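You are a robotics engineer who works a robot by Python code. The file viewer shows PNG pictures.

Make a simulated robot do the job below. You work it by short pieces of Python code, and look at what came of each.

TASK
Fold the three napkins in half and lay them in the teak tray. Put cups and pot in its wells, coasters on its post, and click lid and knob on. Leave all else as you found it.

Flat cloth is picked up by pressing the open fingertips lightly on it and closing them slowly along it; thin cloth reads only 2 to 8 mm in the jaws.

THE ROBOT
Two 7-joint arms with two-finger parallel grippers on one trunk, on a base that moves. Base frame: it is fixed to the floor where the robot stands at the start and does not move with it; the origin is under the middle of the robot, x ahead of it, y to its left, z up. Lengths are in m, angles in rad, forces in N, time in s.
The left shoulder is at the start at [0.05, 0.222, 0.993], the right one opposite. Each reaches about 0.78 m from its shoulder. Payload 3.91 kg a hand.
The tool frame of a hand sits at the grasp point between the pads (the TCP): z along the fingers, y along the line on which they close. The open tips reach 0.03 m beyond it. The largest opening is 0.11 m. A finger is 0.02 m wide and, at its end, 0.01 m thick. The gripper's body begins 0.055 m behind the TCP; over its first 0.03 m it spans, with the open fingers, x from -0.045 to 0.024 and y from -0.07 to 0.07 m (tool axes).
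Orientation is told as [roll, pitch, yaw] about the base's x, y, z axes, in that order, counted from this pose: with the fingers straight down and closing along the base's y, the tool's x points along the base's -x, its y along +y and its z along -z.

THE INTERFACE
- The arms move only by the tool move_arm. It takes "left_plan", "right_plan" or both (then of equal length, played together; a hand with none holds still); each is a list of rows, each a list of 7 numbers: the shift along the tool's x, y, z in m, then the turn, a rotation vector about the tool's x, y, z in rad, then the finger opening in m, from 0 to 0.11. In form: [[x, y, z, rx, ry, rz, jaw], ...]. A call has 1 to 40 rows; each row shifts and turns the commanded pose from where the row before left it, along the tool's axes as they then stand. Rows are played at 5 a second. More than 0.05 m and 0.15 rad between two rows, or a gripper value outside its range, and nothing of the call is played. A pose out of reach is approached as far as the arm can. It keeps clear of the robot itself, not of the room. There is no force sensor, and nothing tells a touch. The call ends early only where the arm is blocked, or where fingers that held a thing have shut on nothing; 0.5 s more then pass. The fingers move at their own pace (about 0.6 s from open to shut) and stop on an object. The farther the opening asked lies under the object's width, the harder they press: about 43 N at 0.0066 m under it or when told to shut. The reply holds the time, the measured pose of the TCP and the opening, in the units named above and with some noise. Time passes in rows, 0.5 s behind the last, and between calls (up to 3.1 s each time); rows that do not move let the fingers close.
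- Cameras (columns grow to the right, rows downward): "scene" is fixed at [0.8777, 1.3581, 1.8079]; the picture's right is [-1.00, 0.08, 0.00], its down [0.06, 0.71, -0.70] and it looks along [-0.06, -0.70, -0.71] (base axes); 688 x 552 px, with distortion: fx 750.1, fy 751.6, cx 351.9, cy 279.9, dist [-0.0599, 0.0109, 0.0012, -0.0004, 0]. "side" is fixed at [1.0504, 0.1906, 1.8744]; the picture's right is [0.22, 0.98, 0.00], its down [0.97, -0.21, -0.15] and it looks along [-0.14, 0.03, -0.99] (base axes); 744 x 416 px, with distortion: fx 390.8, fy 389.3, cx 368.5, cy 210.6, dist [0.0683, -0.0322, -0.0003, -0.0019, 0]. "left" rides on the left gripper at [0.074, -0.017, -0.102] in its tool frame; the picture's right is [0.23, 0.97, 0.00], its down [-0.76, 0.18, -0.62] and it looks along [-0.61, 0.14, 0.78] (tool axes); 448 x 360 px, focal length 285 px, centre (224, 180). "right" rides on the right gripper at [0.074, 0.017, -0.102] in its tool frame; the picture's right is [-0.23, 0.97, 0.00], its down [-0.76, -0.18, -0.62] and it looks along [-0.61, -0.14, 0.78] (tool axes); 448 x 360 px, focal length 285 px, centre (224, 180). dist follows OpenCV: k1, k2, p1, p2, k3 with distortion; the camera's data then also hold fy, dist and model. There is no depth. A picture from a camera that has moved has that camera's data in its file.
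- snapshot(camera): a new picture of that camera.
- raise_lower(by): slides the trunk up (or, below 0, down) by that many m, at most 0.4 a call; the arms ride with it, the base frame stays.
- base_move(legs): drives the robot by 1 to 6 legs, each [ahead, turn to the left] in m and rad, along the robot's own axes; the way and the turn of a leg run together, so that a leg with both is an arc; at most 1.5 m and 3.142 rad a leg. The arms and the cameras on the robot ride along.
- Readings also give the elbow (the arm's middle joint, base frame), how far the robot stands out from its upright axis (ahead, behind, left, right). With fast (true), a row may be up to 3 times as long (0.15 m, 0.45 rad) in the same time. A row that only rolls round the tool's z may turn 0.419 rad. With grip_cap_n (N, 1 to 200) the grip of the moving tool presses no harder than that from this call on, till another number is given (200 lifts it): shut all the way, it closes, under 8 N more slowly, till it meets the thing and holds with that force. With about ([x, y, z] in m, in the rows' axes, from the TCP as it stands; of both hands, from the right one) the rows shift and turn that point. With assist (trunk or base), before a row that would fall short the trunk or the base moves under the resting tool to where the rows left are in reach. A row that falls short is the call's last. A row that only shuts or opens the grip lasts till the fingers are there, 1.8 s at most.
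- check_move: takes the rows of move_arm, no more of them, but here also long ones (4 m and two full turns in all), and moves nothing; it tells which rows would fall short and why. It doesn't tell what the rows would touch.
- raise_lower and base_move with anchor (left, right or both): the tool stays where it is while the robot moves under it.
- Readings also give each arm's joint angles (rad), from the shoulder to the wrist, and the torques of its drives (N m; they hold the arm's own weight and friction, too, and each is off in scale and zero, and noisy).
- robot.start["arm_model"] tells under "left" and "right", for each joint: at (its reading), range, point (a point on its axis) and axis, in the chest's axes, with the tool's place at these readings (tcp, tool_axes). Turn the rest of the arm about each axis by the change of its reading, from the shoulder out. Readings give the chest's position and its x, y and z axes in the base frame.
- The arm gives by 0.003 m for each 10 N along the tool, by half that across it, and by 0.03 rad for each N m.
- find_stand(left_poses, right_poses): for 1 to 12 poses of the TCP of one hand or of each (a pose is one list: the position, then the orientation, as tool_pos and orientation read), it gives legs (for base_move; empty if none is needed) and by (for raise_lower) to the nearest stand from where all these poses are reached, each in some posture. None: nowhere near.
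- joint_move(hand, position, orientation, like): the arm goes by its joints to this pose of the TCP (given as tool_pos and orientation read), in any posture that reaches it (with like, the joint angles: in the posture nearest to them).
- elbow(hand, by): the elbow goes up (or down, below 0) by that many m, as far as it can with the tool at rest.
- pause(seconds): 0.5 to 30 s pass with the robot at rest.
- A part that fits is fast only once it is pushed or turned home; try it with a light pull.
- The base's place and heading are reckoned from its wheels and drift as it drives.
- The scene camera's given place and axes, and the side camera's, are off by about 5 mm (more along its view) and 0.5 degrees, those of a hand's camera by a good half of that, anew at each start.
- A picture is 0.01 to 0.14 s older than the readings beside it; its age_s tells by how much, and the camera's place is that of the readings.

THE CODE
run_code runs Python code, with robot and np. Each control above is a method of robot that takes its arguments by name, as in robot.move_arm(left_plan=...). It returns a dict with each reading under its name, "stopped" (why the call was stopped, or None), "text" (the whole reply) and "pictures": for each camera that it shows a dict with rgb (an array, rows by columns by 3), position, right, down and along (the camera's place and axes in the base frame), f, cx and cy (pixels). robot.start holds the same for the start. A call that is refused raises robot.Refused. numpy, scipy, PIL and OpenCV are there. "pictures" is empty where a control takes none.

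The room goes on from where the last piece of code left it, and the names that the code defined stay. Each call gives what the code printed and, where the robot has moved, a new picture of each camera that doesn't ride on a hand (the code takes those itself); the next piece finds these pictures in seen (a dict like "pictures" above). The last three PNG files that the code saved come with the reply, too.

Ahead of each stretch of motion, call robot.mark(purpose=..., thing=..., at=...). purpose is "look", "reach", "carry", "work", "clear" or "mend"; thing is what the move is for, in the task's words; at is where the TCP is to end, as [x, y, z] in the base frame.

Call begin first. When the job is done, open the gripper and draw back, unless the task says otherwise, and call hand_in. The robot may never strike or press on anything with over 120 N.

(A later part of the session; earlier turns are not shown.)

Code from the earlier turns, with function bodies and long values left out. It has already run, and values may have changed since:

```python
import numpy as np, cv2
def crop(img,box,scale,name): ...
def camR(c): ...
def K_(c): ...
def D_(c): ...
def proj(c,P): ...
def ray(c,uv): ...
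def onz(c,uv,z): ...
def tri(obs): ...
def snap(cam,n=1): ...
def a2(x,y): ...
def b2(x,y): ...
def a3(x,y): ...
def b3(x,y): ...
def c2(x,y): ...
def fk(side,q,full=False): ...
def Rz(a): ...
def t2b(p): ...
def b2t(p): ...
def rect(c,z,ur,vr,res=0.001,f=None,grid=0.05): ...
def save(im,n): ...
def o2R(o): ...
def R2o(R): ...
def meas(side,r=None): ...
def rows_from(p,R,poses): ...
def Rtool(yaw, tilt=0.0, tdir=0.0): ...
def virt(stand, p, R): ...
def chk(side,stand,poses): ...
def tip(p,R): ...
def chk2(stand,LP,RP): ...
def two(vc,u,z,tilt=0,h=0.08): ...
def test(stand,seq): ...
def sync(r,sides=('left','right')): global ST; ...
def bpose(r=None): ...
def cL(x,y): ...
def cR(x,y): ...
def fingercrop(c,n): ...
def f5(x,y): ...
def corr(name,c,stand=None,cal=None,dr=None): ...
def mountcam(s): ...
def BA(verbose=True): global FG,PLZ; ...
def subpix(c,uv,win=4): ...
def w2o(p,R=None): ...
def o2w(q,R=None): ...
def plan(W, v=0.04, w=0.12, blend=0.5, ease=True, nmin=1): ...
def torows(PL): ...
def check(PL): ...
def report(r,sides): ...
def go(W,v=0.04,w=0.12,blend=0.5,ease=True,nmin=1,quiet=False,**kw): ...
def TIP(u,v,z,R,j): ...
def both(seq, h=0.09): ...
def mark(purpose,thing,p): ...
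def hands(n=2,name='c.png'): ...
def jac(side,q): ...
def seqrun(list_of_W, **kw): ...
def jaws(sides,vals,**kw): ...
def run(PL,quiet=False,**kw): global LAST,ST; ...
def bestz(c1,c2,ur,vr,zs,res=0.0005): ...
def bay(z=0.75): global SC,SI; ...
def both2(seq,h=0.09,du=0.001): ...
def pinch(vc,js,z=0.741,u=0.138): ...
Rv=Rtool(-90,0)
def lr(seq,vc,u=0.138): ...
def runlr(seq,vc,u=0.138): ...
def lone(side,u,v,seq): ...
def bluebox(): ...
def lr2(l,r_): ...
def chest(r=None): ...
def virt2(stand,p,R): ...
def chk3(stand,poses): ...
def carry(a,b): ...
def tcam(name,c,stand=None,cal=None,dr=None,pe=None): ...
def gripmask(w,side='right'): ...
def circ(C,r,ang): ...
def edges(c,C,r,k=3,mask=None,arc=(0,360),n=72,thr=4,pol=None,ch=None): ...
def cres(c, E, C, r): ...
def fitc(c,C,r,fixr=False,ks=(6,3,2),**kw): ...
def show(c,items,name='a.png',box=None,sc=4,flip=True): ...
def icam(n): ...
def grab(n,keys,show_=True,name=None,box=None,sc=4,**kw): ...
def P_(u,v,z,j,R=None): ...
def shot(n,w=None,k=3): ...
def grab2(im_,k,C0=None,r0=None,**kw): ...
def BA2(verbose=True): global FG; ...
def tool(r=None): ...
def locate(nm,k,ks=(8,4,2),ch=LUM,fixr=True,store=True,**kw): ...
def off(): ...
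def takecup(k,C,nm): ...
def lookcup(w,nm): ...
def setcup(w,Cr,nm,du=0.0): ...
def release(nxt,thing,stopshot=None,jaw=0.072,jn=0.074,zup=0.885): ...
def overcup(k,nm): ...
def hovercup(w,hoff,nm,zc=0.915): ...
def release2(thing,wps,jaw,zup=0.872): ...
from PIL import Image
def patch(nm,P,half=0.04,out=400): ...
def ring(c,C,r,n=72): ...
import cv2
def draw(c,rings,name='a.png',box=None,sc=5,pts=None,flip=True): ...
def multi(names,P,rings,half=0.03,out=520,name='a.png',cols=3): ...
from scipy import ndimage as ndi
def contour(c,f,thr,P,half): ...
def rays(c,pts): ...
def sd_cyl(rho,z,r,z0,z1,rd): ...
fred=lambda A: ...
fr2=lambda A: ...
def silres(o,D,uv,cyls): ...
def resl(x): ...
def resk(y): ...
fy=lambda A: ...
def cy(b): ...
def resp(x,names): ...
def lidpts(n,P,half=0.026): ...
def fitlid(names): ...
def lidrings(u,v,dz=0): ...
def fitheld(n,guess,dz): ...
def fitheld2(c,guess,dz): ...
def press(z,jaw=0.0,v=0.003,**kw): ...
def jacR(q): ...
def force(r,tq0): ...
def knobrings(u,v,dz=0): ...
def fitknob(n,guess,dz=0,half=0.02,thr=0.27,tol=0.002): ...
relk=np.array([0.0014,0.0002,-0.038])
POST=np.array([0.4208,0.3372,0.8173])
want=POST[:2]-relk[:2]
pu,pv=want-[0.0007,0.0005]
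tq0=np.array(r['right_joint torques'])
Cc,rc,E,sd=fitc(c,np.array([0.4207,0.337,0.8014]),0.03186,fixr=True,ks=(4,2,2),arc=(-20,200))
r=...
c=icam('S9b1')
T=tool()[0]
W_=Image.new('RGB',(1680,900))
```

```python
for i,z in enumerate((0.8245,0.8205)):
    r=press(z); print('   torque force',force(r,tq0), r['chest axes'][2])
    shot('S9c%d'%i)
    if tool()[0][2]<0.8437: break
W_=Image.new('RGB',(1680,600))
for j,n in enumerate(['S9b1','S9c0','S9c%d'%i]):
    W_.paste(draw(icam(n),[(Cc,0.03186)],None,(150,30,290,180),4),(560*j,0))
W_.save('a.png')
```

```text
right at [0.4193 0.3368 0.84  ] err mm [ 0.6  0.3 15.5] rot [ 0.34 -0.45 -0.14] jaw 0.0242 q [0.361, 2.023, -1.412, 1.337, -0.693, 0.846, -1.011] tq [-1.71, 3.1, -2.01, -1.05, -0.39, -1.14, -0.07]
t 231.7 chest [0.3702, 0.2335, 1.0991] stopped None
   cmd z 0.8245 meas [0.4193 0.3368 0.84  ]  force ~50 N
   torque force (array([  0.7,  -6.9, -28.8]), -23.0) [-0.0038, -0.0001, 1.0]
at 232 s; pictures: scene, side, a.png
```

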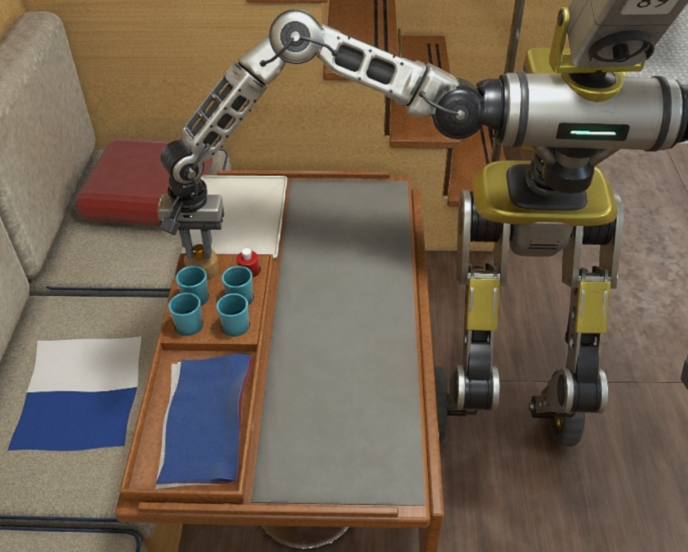

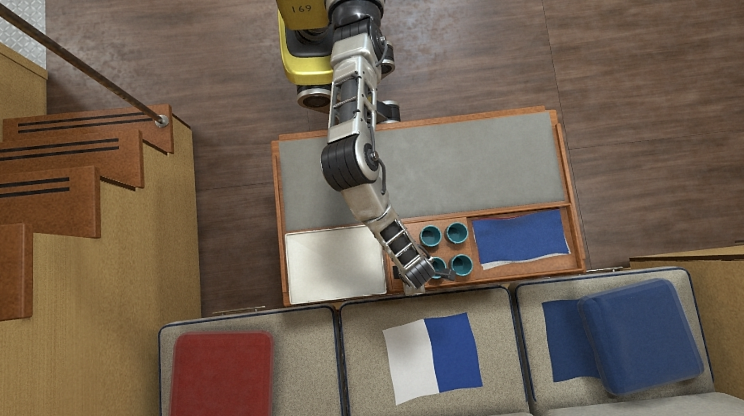

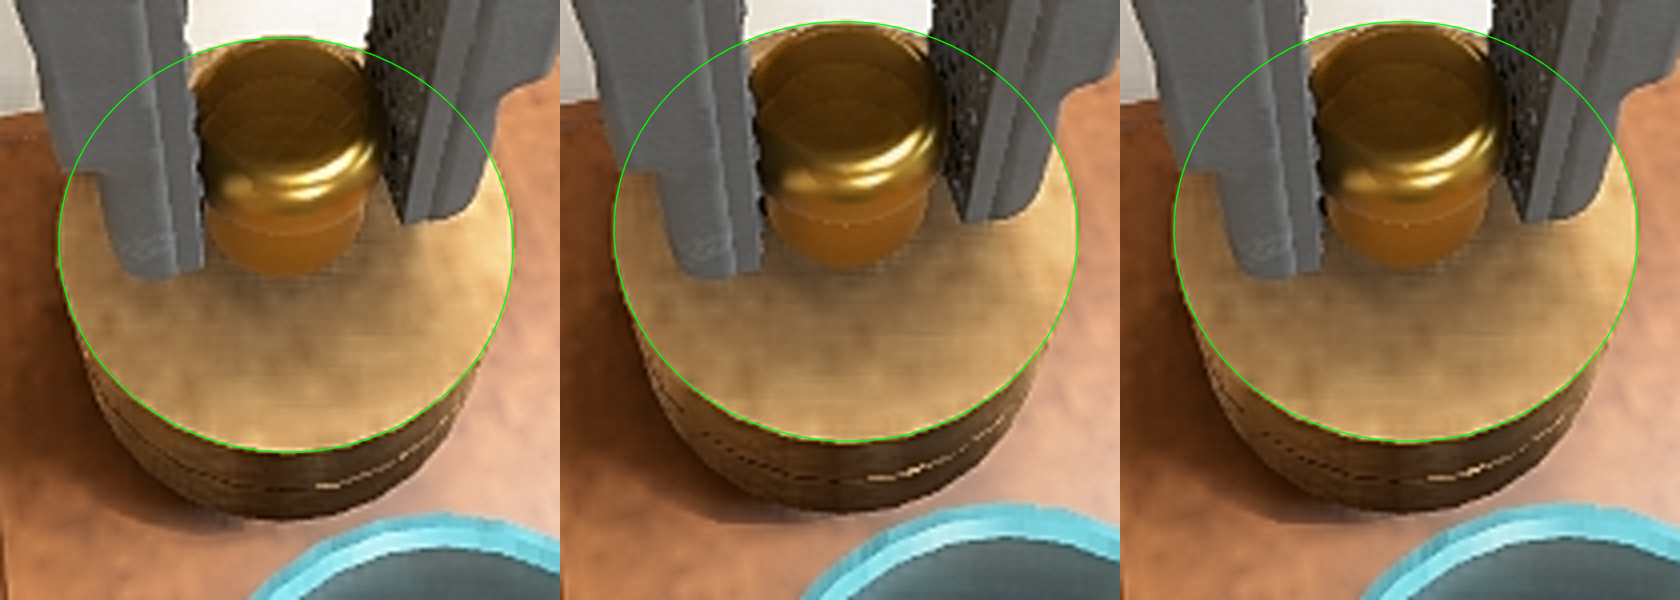

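```python
def edge_col(n,x0,x1,y0,y1,f,sign):
    A=f(icam(n)['rgb'].astype(np.float32))[y0:y1,x0:x1].mean(1)
    g=np.gradient(ndi.gaussian_filter1d(A,0.6))*sign
    i=int(np.argmax(g[1:-1]))+1
    d=(g[i-1]-g[i+1])/(2*(g[i-1]-2*g[i]+g[i+1]))
    return y0+i+d
shot('S9c1')
for n in ['T9b','Q3','P9','S9a','S9b0','S9b1','S9c0','S9c1']:
    c=icam(n)
    yb=edge_col(n,216,222,104,118,fy,+1)      # near edge of the foot
    yt=edge_col(n,216,222,166,178,lambda A:A.mean(2),+1)   # far edge of the head
    # heights if the knob's axis is on the post's axis as seen via the coaster
    if n[0]=='S':
        Cc_,_,E,sd=fitc(c,np.array([0.4207,0.337,0.8014]),0.0320,fixr=True,ks=(4,2,2),arc=(-10,190))
        def zfor(y,dv):
            o=c['position']; D=rays(c,[[219,y]])[0]; t=(Cc_[1]+dv-o[1])/D[1]; return o[2]+t*D[2]
        print(n,round(yb,2),round(yt,2),'foot z',round(zfor(yb,0.0104),4),'top z',round(zfor(yt,-0.0115),4),np.round(Cc_,4),np.round(c['position'],4))
    else: print(n,round(yb,2),round(yt,2))
W_=Image.new('RGB',(1600,1000))
for j,n in enumerate(['S9b1','S9c1']):
    W_.paste(draw(icam(n),[],None,(180,85,260,185),10),(800*j,0))
W_.save('a.png')
```

```text
T9b 110.53 169.04
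Q3 110.33 170.35
P9 108.4 170.22
S9a 110.71 170.24 foot z 0.8069 top z 0.8294 [0.4208 0.3367 0.8014] [0.4409 0.4097 0.9474]
S9b0 110.68 170.23 foot z 0.8068 top z 0.8293 [0.4208 0.3366 0.8014] [0.4408 0.4094 0.9474]
S9b1 110.8 170.35 foot z 0.8067 top z 0.8291 [0.4208 0.3367 0.8014] [0.4406 0.4093 0.9472]
S9c0 112.77 173.73 foot z 0.8049 top z 0.8278 [0.4209 0.3368 0.8014] [0.4403 0.4093 0.943 ]
S9c1 112.76 173.74 foot z 0.8049 top z 0.8279 [0.4209 0.3368 0.8014] [0.4403 0.4093 0.943 ]
at 232 s; pictures: a.png
```

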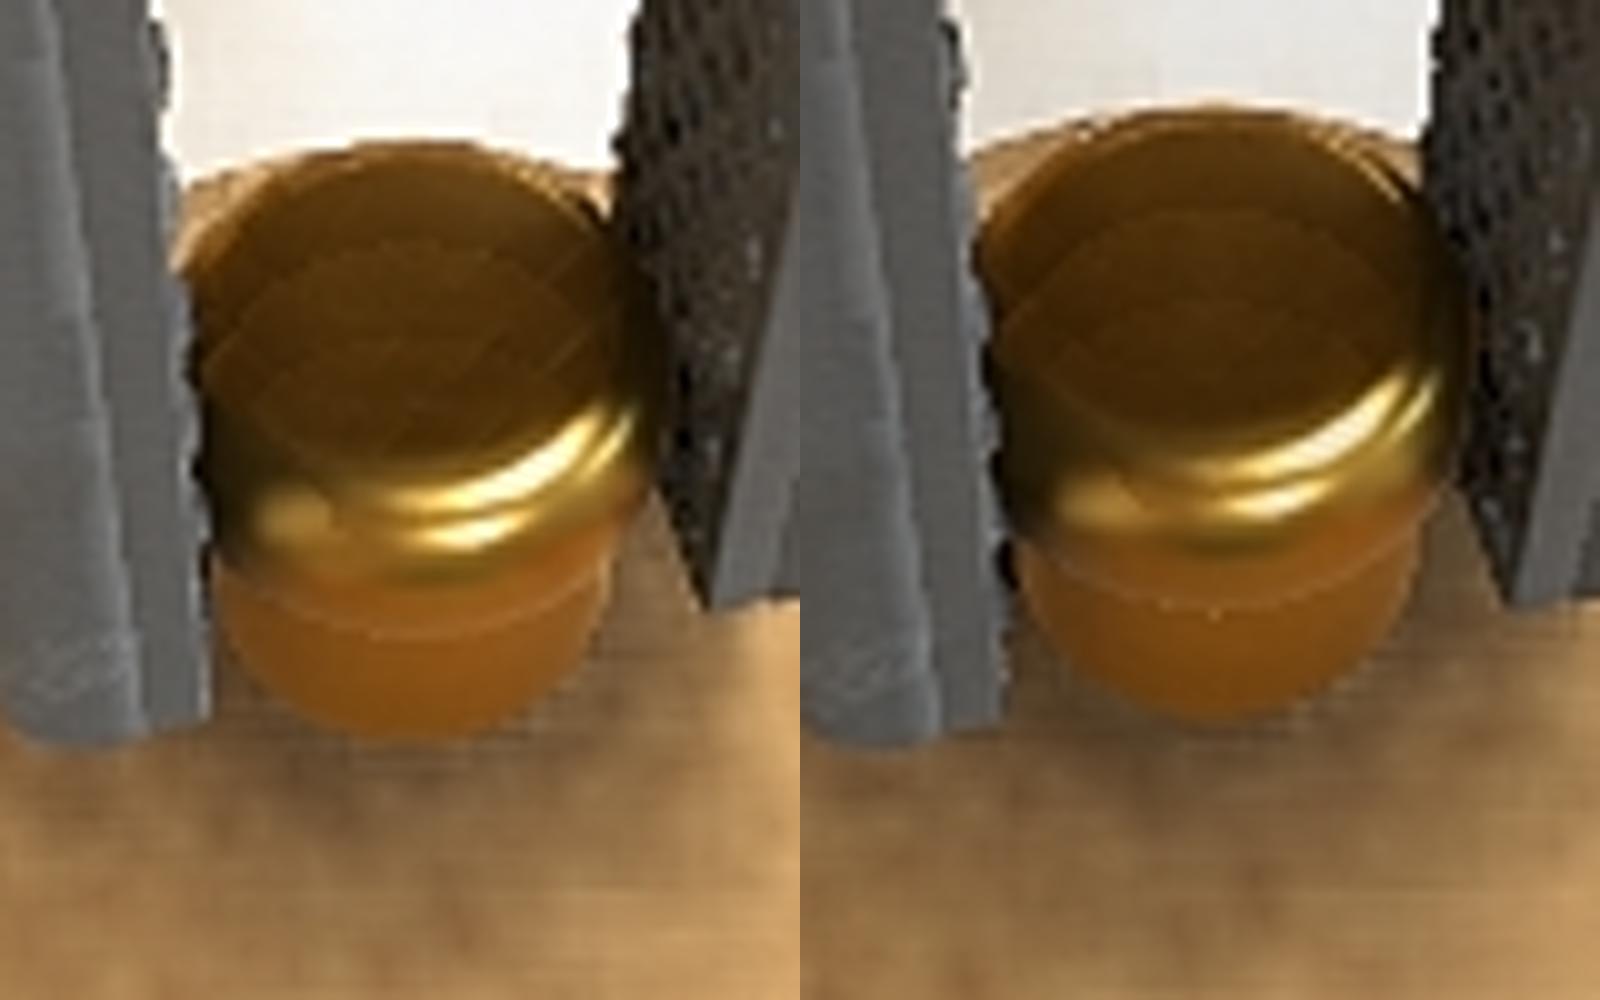

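```python
r=press(0.8433,v=0.005); print('   torque force',force(r,tq0), r['chest axes'][2])
shot('S9d')
for n in ['S9c1','S9d']:
    c=icam(n)
    yb=edge_col(n,216,222,104,118,fy,+1); yt=edge_col(n,216,222,166,178,lambda A:A.mean(2),+1)
    Cc_,_,E,sd=fitc(c,np.array([0.4207,0.337,0.8014]),0.0320,fixr=True,ks=(4,2,2),arc=(-10,190))
    def zfor(y,dv):
        o=c['position']; D=rays(c,[[219,y]])[0]; t=(Cc_[1]+dv-o[1])/D[1]; return o[2]+t*D[2]
    print(n,round(yb,2),round(yt,2),'foot z',round(zfor(yb,0.0104),4),'top z',round(zfor(yt,-0.0115),4),np.round(Cc_,4),np.round(c['position'],4))
W_=Image.new('RGB',(1400,750))
for j,n in enumerate(['S9c1','S9d']):
    W_.paste(draw(icam(n),[],None,(150,35,290,185),5),(700*j,0))
W_.save('a.png')
```

```text
right at [0.4194 0.3368 0.84  ] err mm [ 0.7  0.3 -3.3] rot [ 0.2  -0.26 -0.02] jaw 0.0242 q [0.358, 2.039, -1.405, 1.356, -0.696, 0.845, -1.004] tq [1.24, 17.91, 3.13, -5.63, 0.11, 0.36, -0.18]
t 233.0 chest [0.374, 0.2336, 1.0987] stopped None
   cmd z 0.8433 meas [0.4194 0.3368 0.84  ]  force ~-13 N
   torque force (array([-0.7,  1.7, 10.7]), 9.2) [0.001, 0.0, 1.0]
S9c1 112.76 173.74 foot z 0.8049 top z 0.8279 [0.4209 0.3368 0.8014] [0.4403 0.4093 0.943 ]
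S9d 113.59 174.63 foot z 0.8055 top z 0.8283 [0.4208 0.3367 0.8014] [0.4405 0.4099 0.9426]
at 233 s; pictures: scene, side, a.png
```

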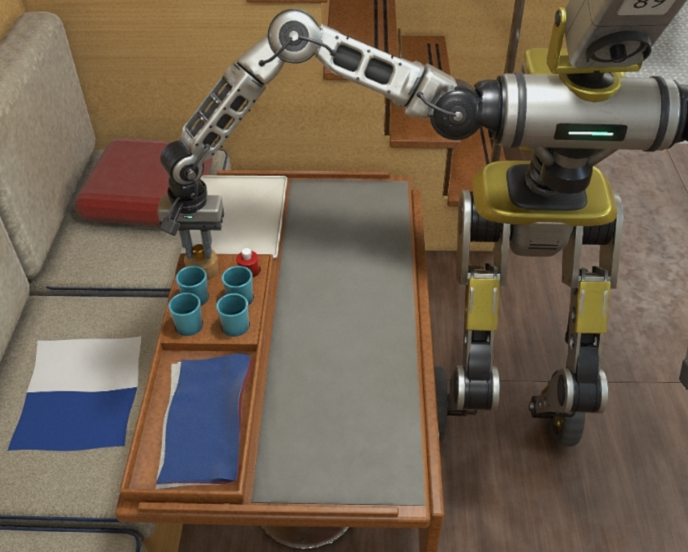

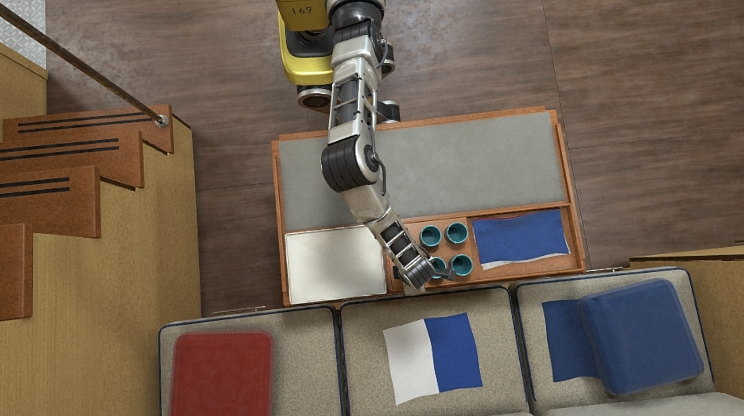

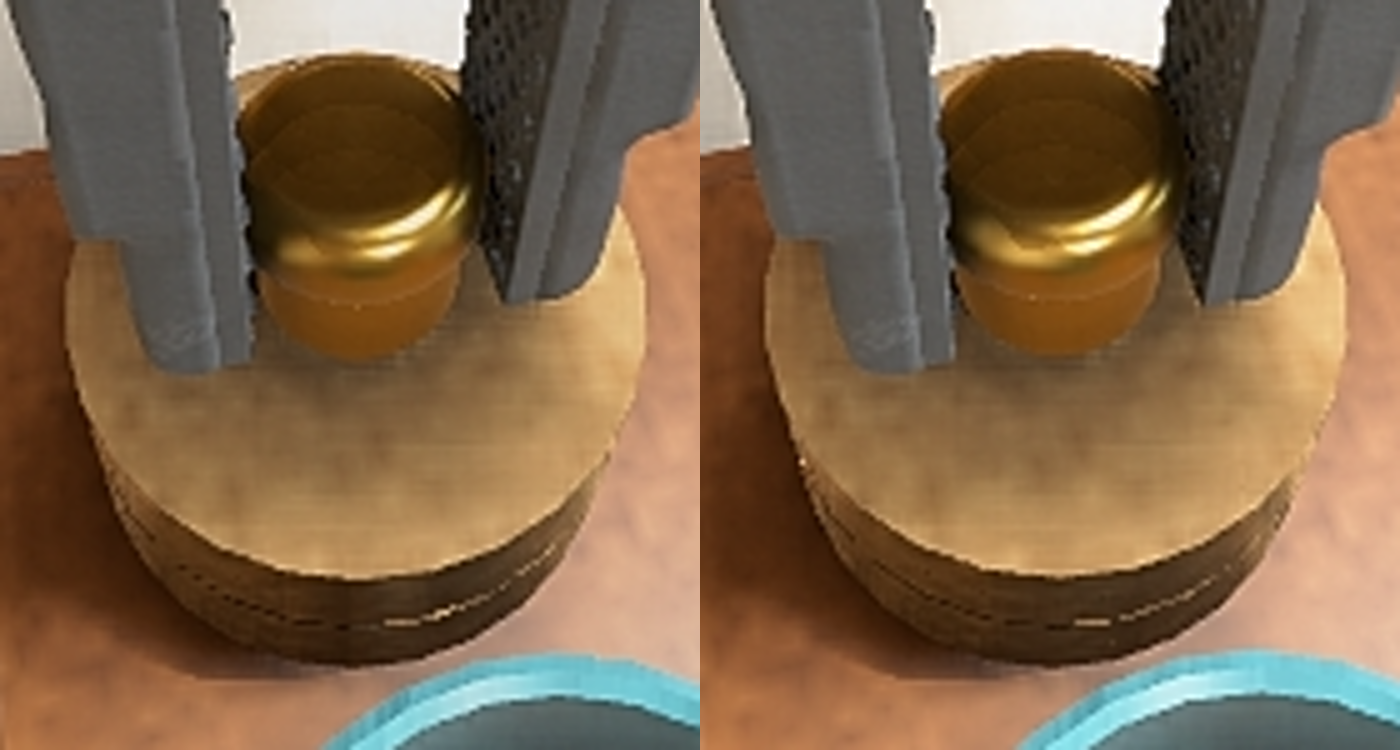

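```python
mark('clear','knob',[0.27,0.25,0.97])
r=go({'right':[P_(pu,pv,0.8404,0.0,Rv)]},v=0.004,quiet=True)
r=go({'right':[P_(pu,pv,0.8404,0.05,Rv)]},nmin=2,quiet=True,grip_cap_n=200)
print(r['right_gripper_width'])
r=go({'right':[P_(pu,pv,0.885,0.06,Rv),P_(pu-0.02,pv-0.005,0.925,0.07,Rv),P_(0.27,0.27,0.97,0.08,Rv)]},v=0.035)
print(r['right_gripper_width'],r['left_gripper_width'])
a=robot.snapshot(camera='scene')['pictures']['scene']['rgb']
Image.fromarray(a).crop((100,160,340,530)).resize((840,1295),Image.BICUBIC).save('a.png')
b_=robot.snapshot(camera='side')['pictures']['side']['rgb']
Image.fromarray(b_).crop((270,190,600,320)).resize((1650,650),Image.BICUBIC).save('b.png')
```

```text
0.0502
right at [0.2708 0.2709 0.971 ] err mm [0.8 0.9 1. ] rot [-0.14 -0.15 -0.02] jaw 0.0792 q [1.529, 2.557, -1.349, 2.087, -1.445, 1.726, -0.478] tq [-5.36, 1.26, 3.88, -1.03, -0.02, 0.08, -0.06]
t 237.0 chest [0.3733, 0.2337, 1.0996] stopped None
0.0792 0.0198
at 237 s; pictures: scene, side, a.png, b.png
```

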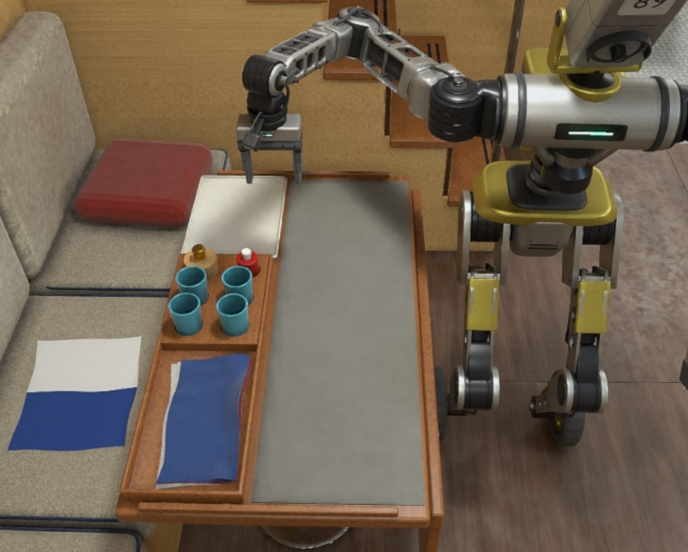

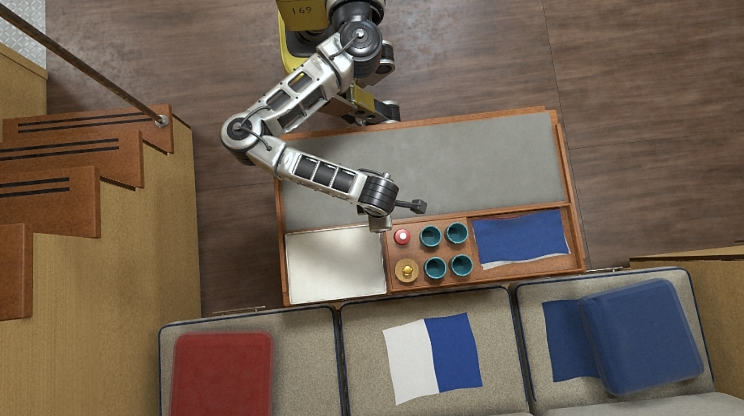

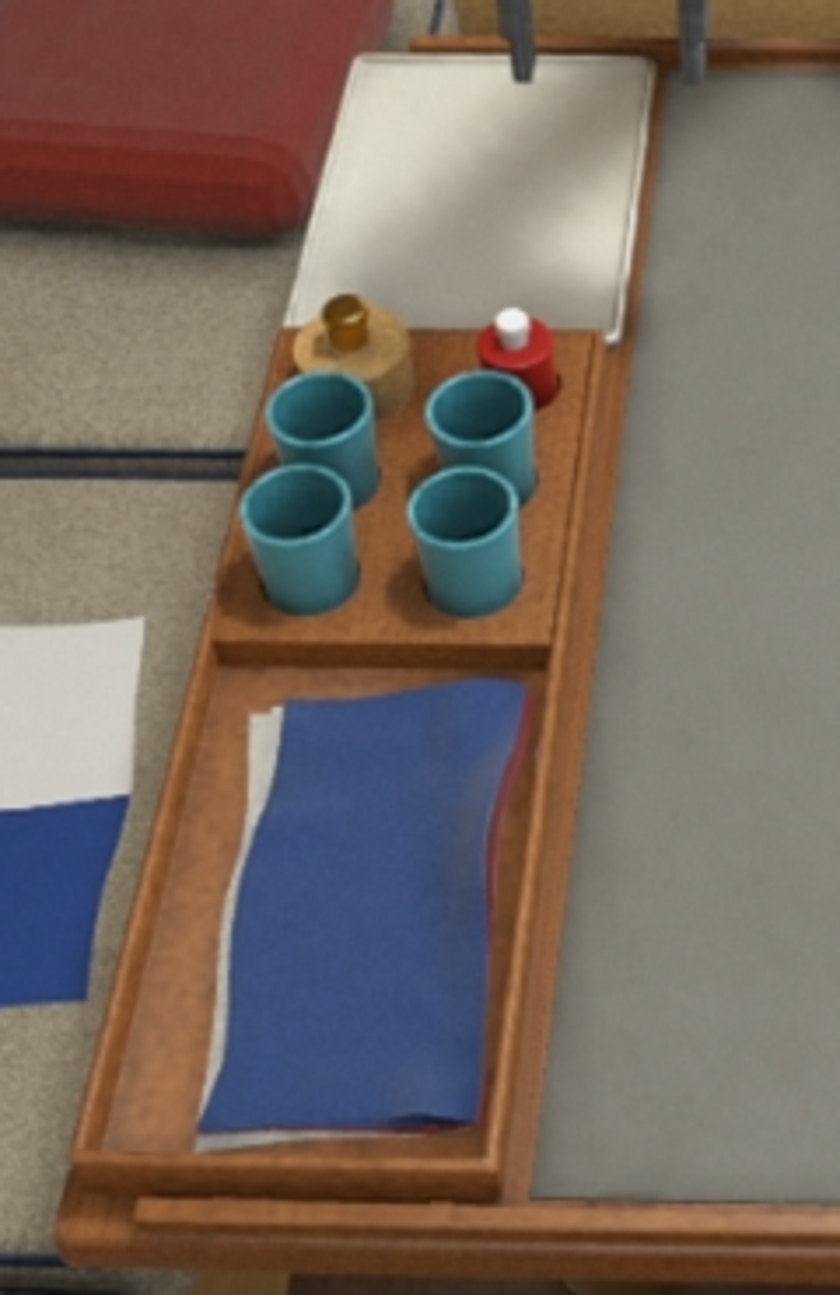

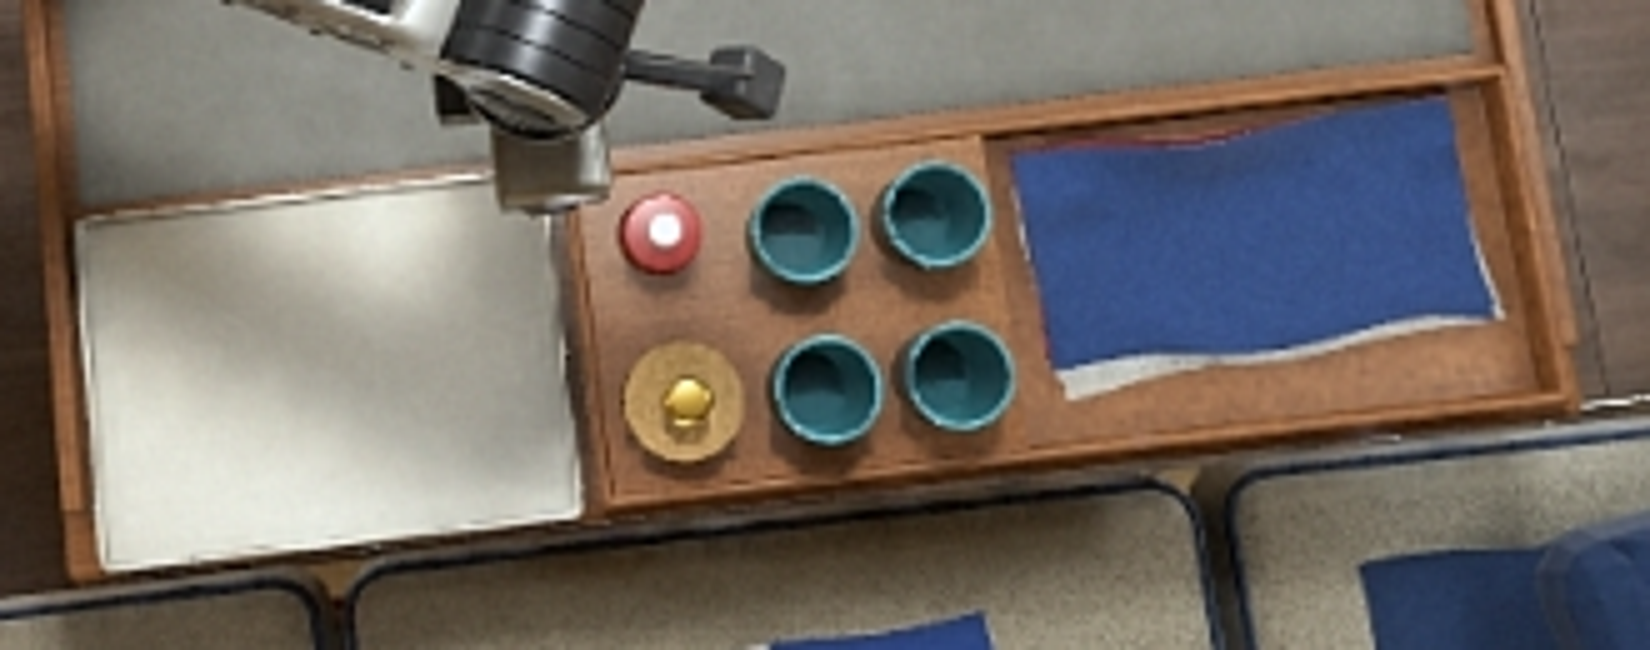

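```python
s0=robot.start['pictures']['scene']['rgb']; i0=robot.start['pictures']['side']['rgb']
W_=Image.new('RGB',(1488,968))
W_.paste(Image.fromarray(s0),(0,0)); W_.paste(Image.fromarray(a),(744,0))
W_.paste(Image.fromarray(i0),(0,552)); W_.paste(Image.fromarray(b_),(744,552))
W_.save('a.png')
def dif(p,q):
    p=cv2.GaussianBlur(p.astype(np.float32),(0,0),1); q=cv2.GaussianBlur(q.astype(np.float32),(0,0),1)
    q*=np.median(p,axis=(0,1))/np.median(q,axis=(0,1))
    return Image.fromarray(np.clip(np.abs(p-q)*3,0,255).astype(np.uint8))
W_=Image.new('RGB',(1432,552)); W_.paste(dif(s0,a),(0,0)); W_.paste(dif(i0,b_),(688,0)); W_.save('b.png')
```

```text
at 237 s; pictures: a.png, b.png
```

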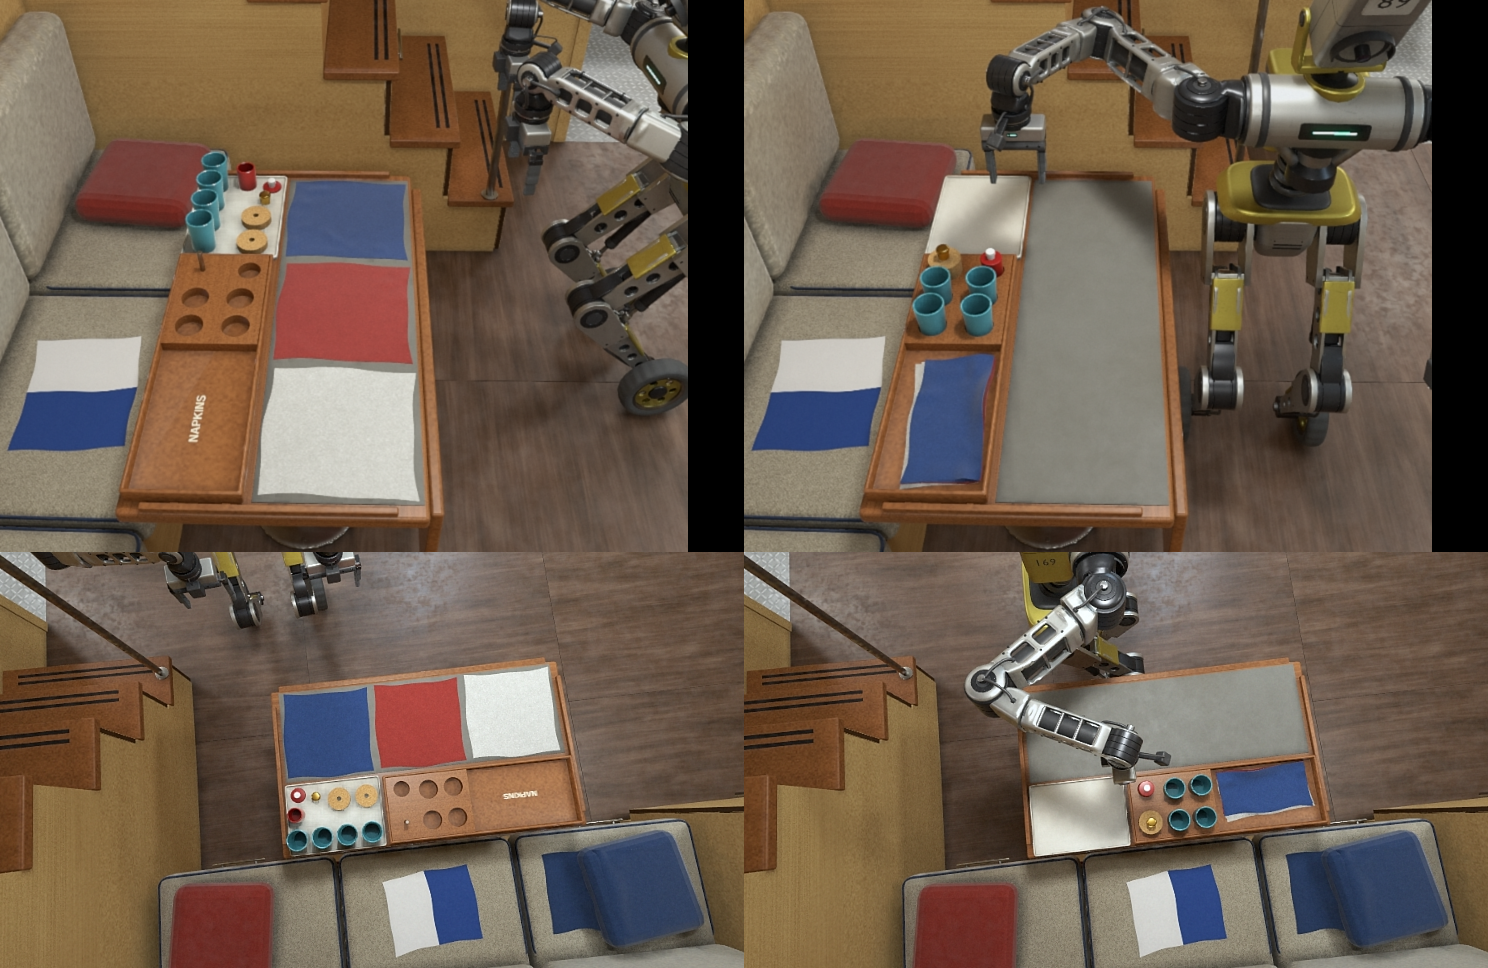

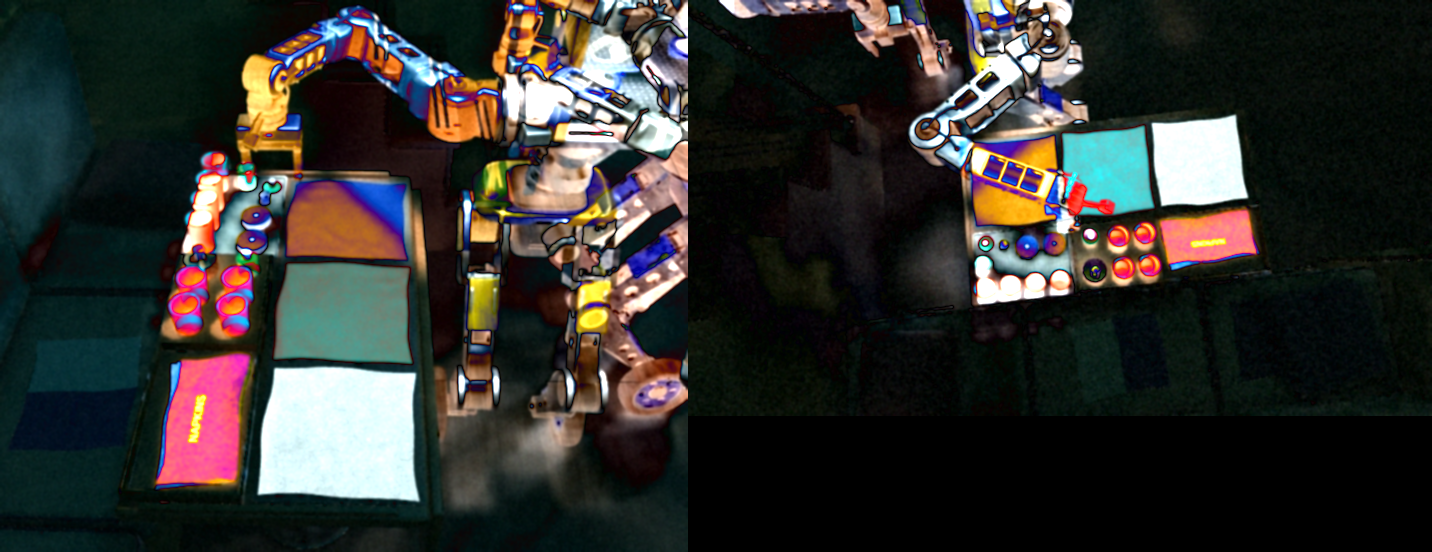

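Request:
hand_in()

```text
Handed in.
```

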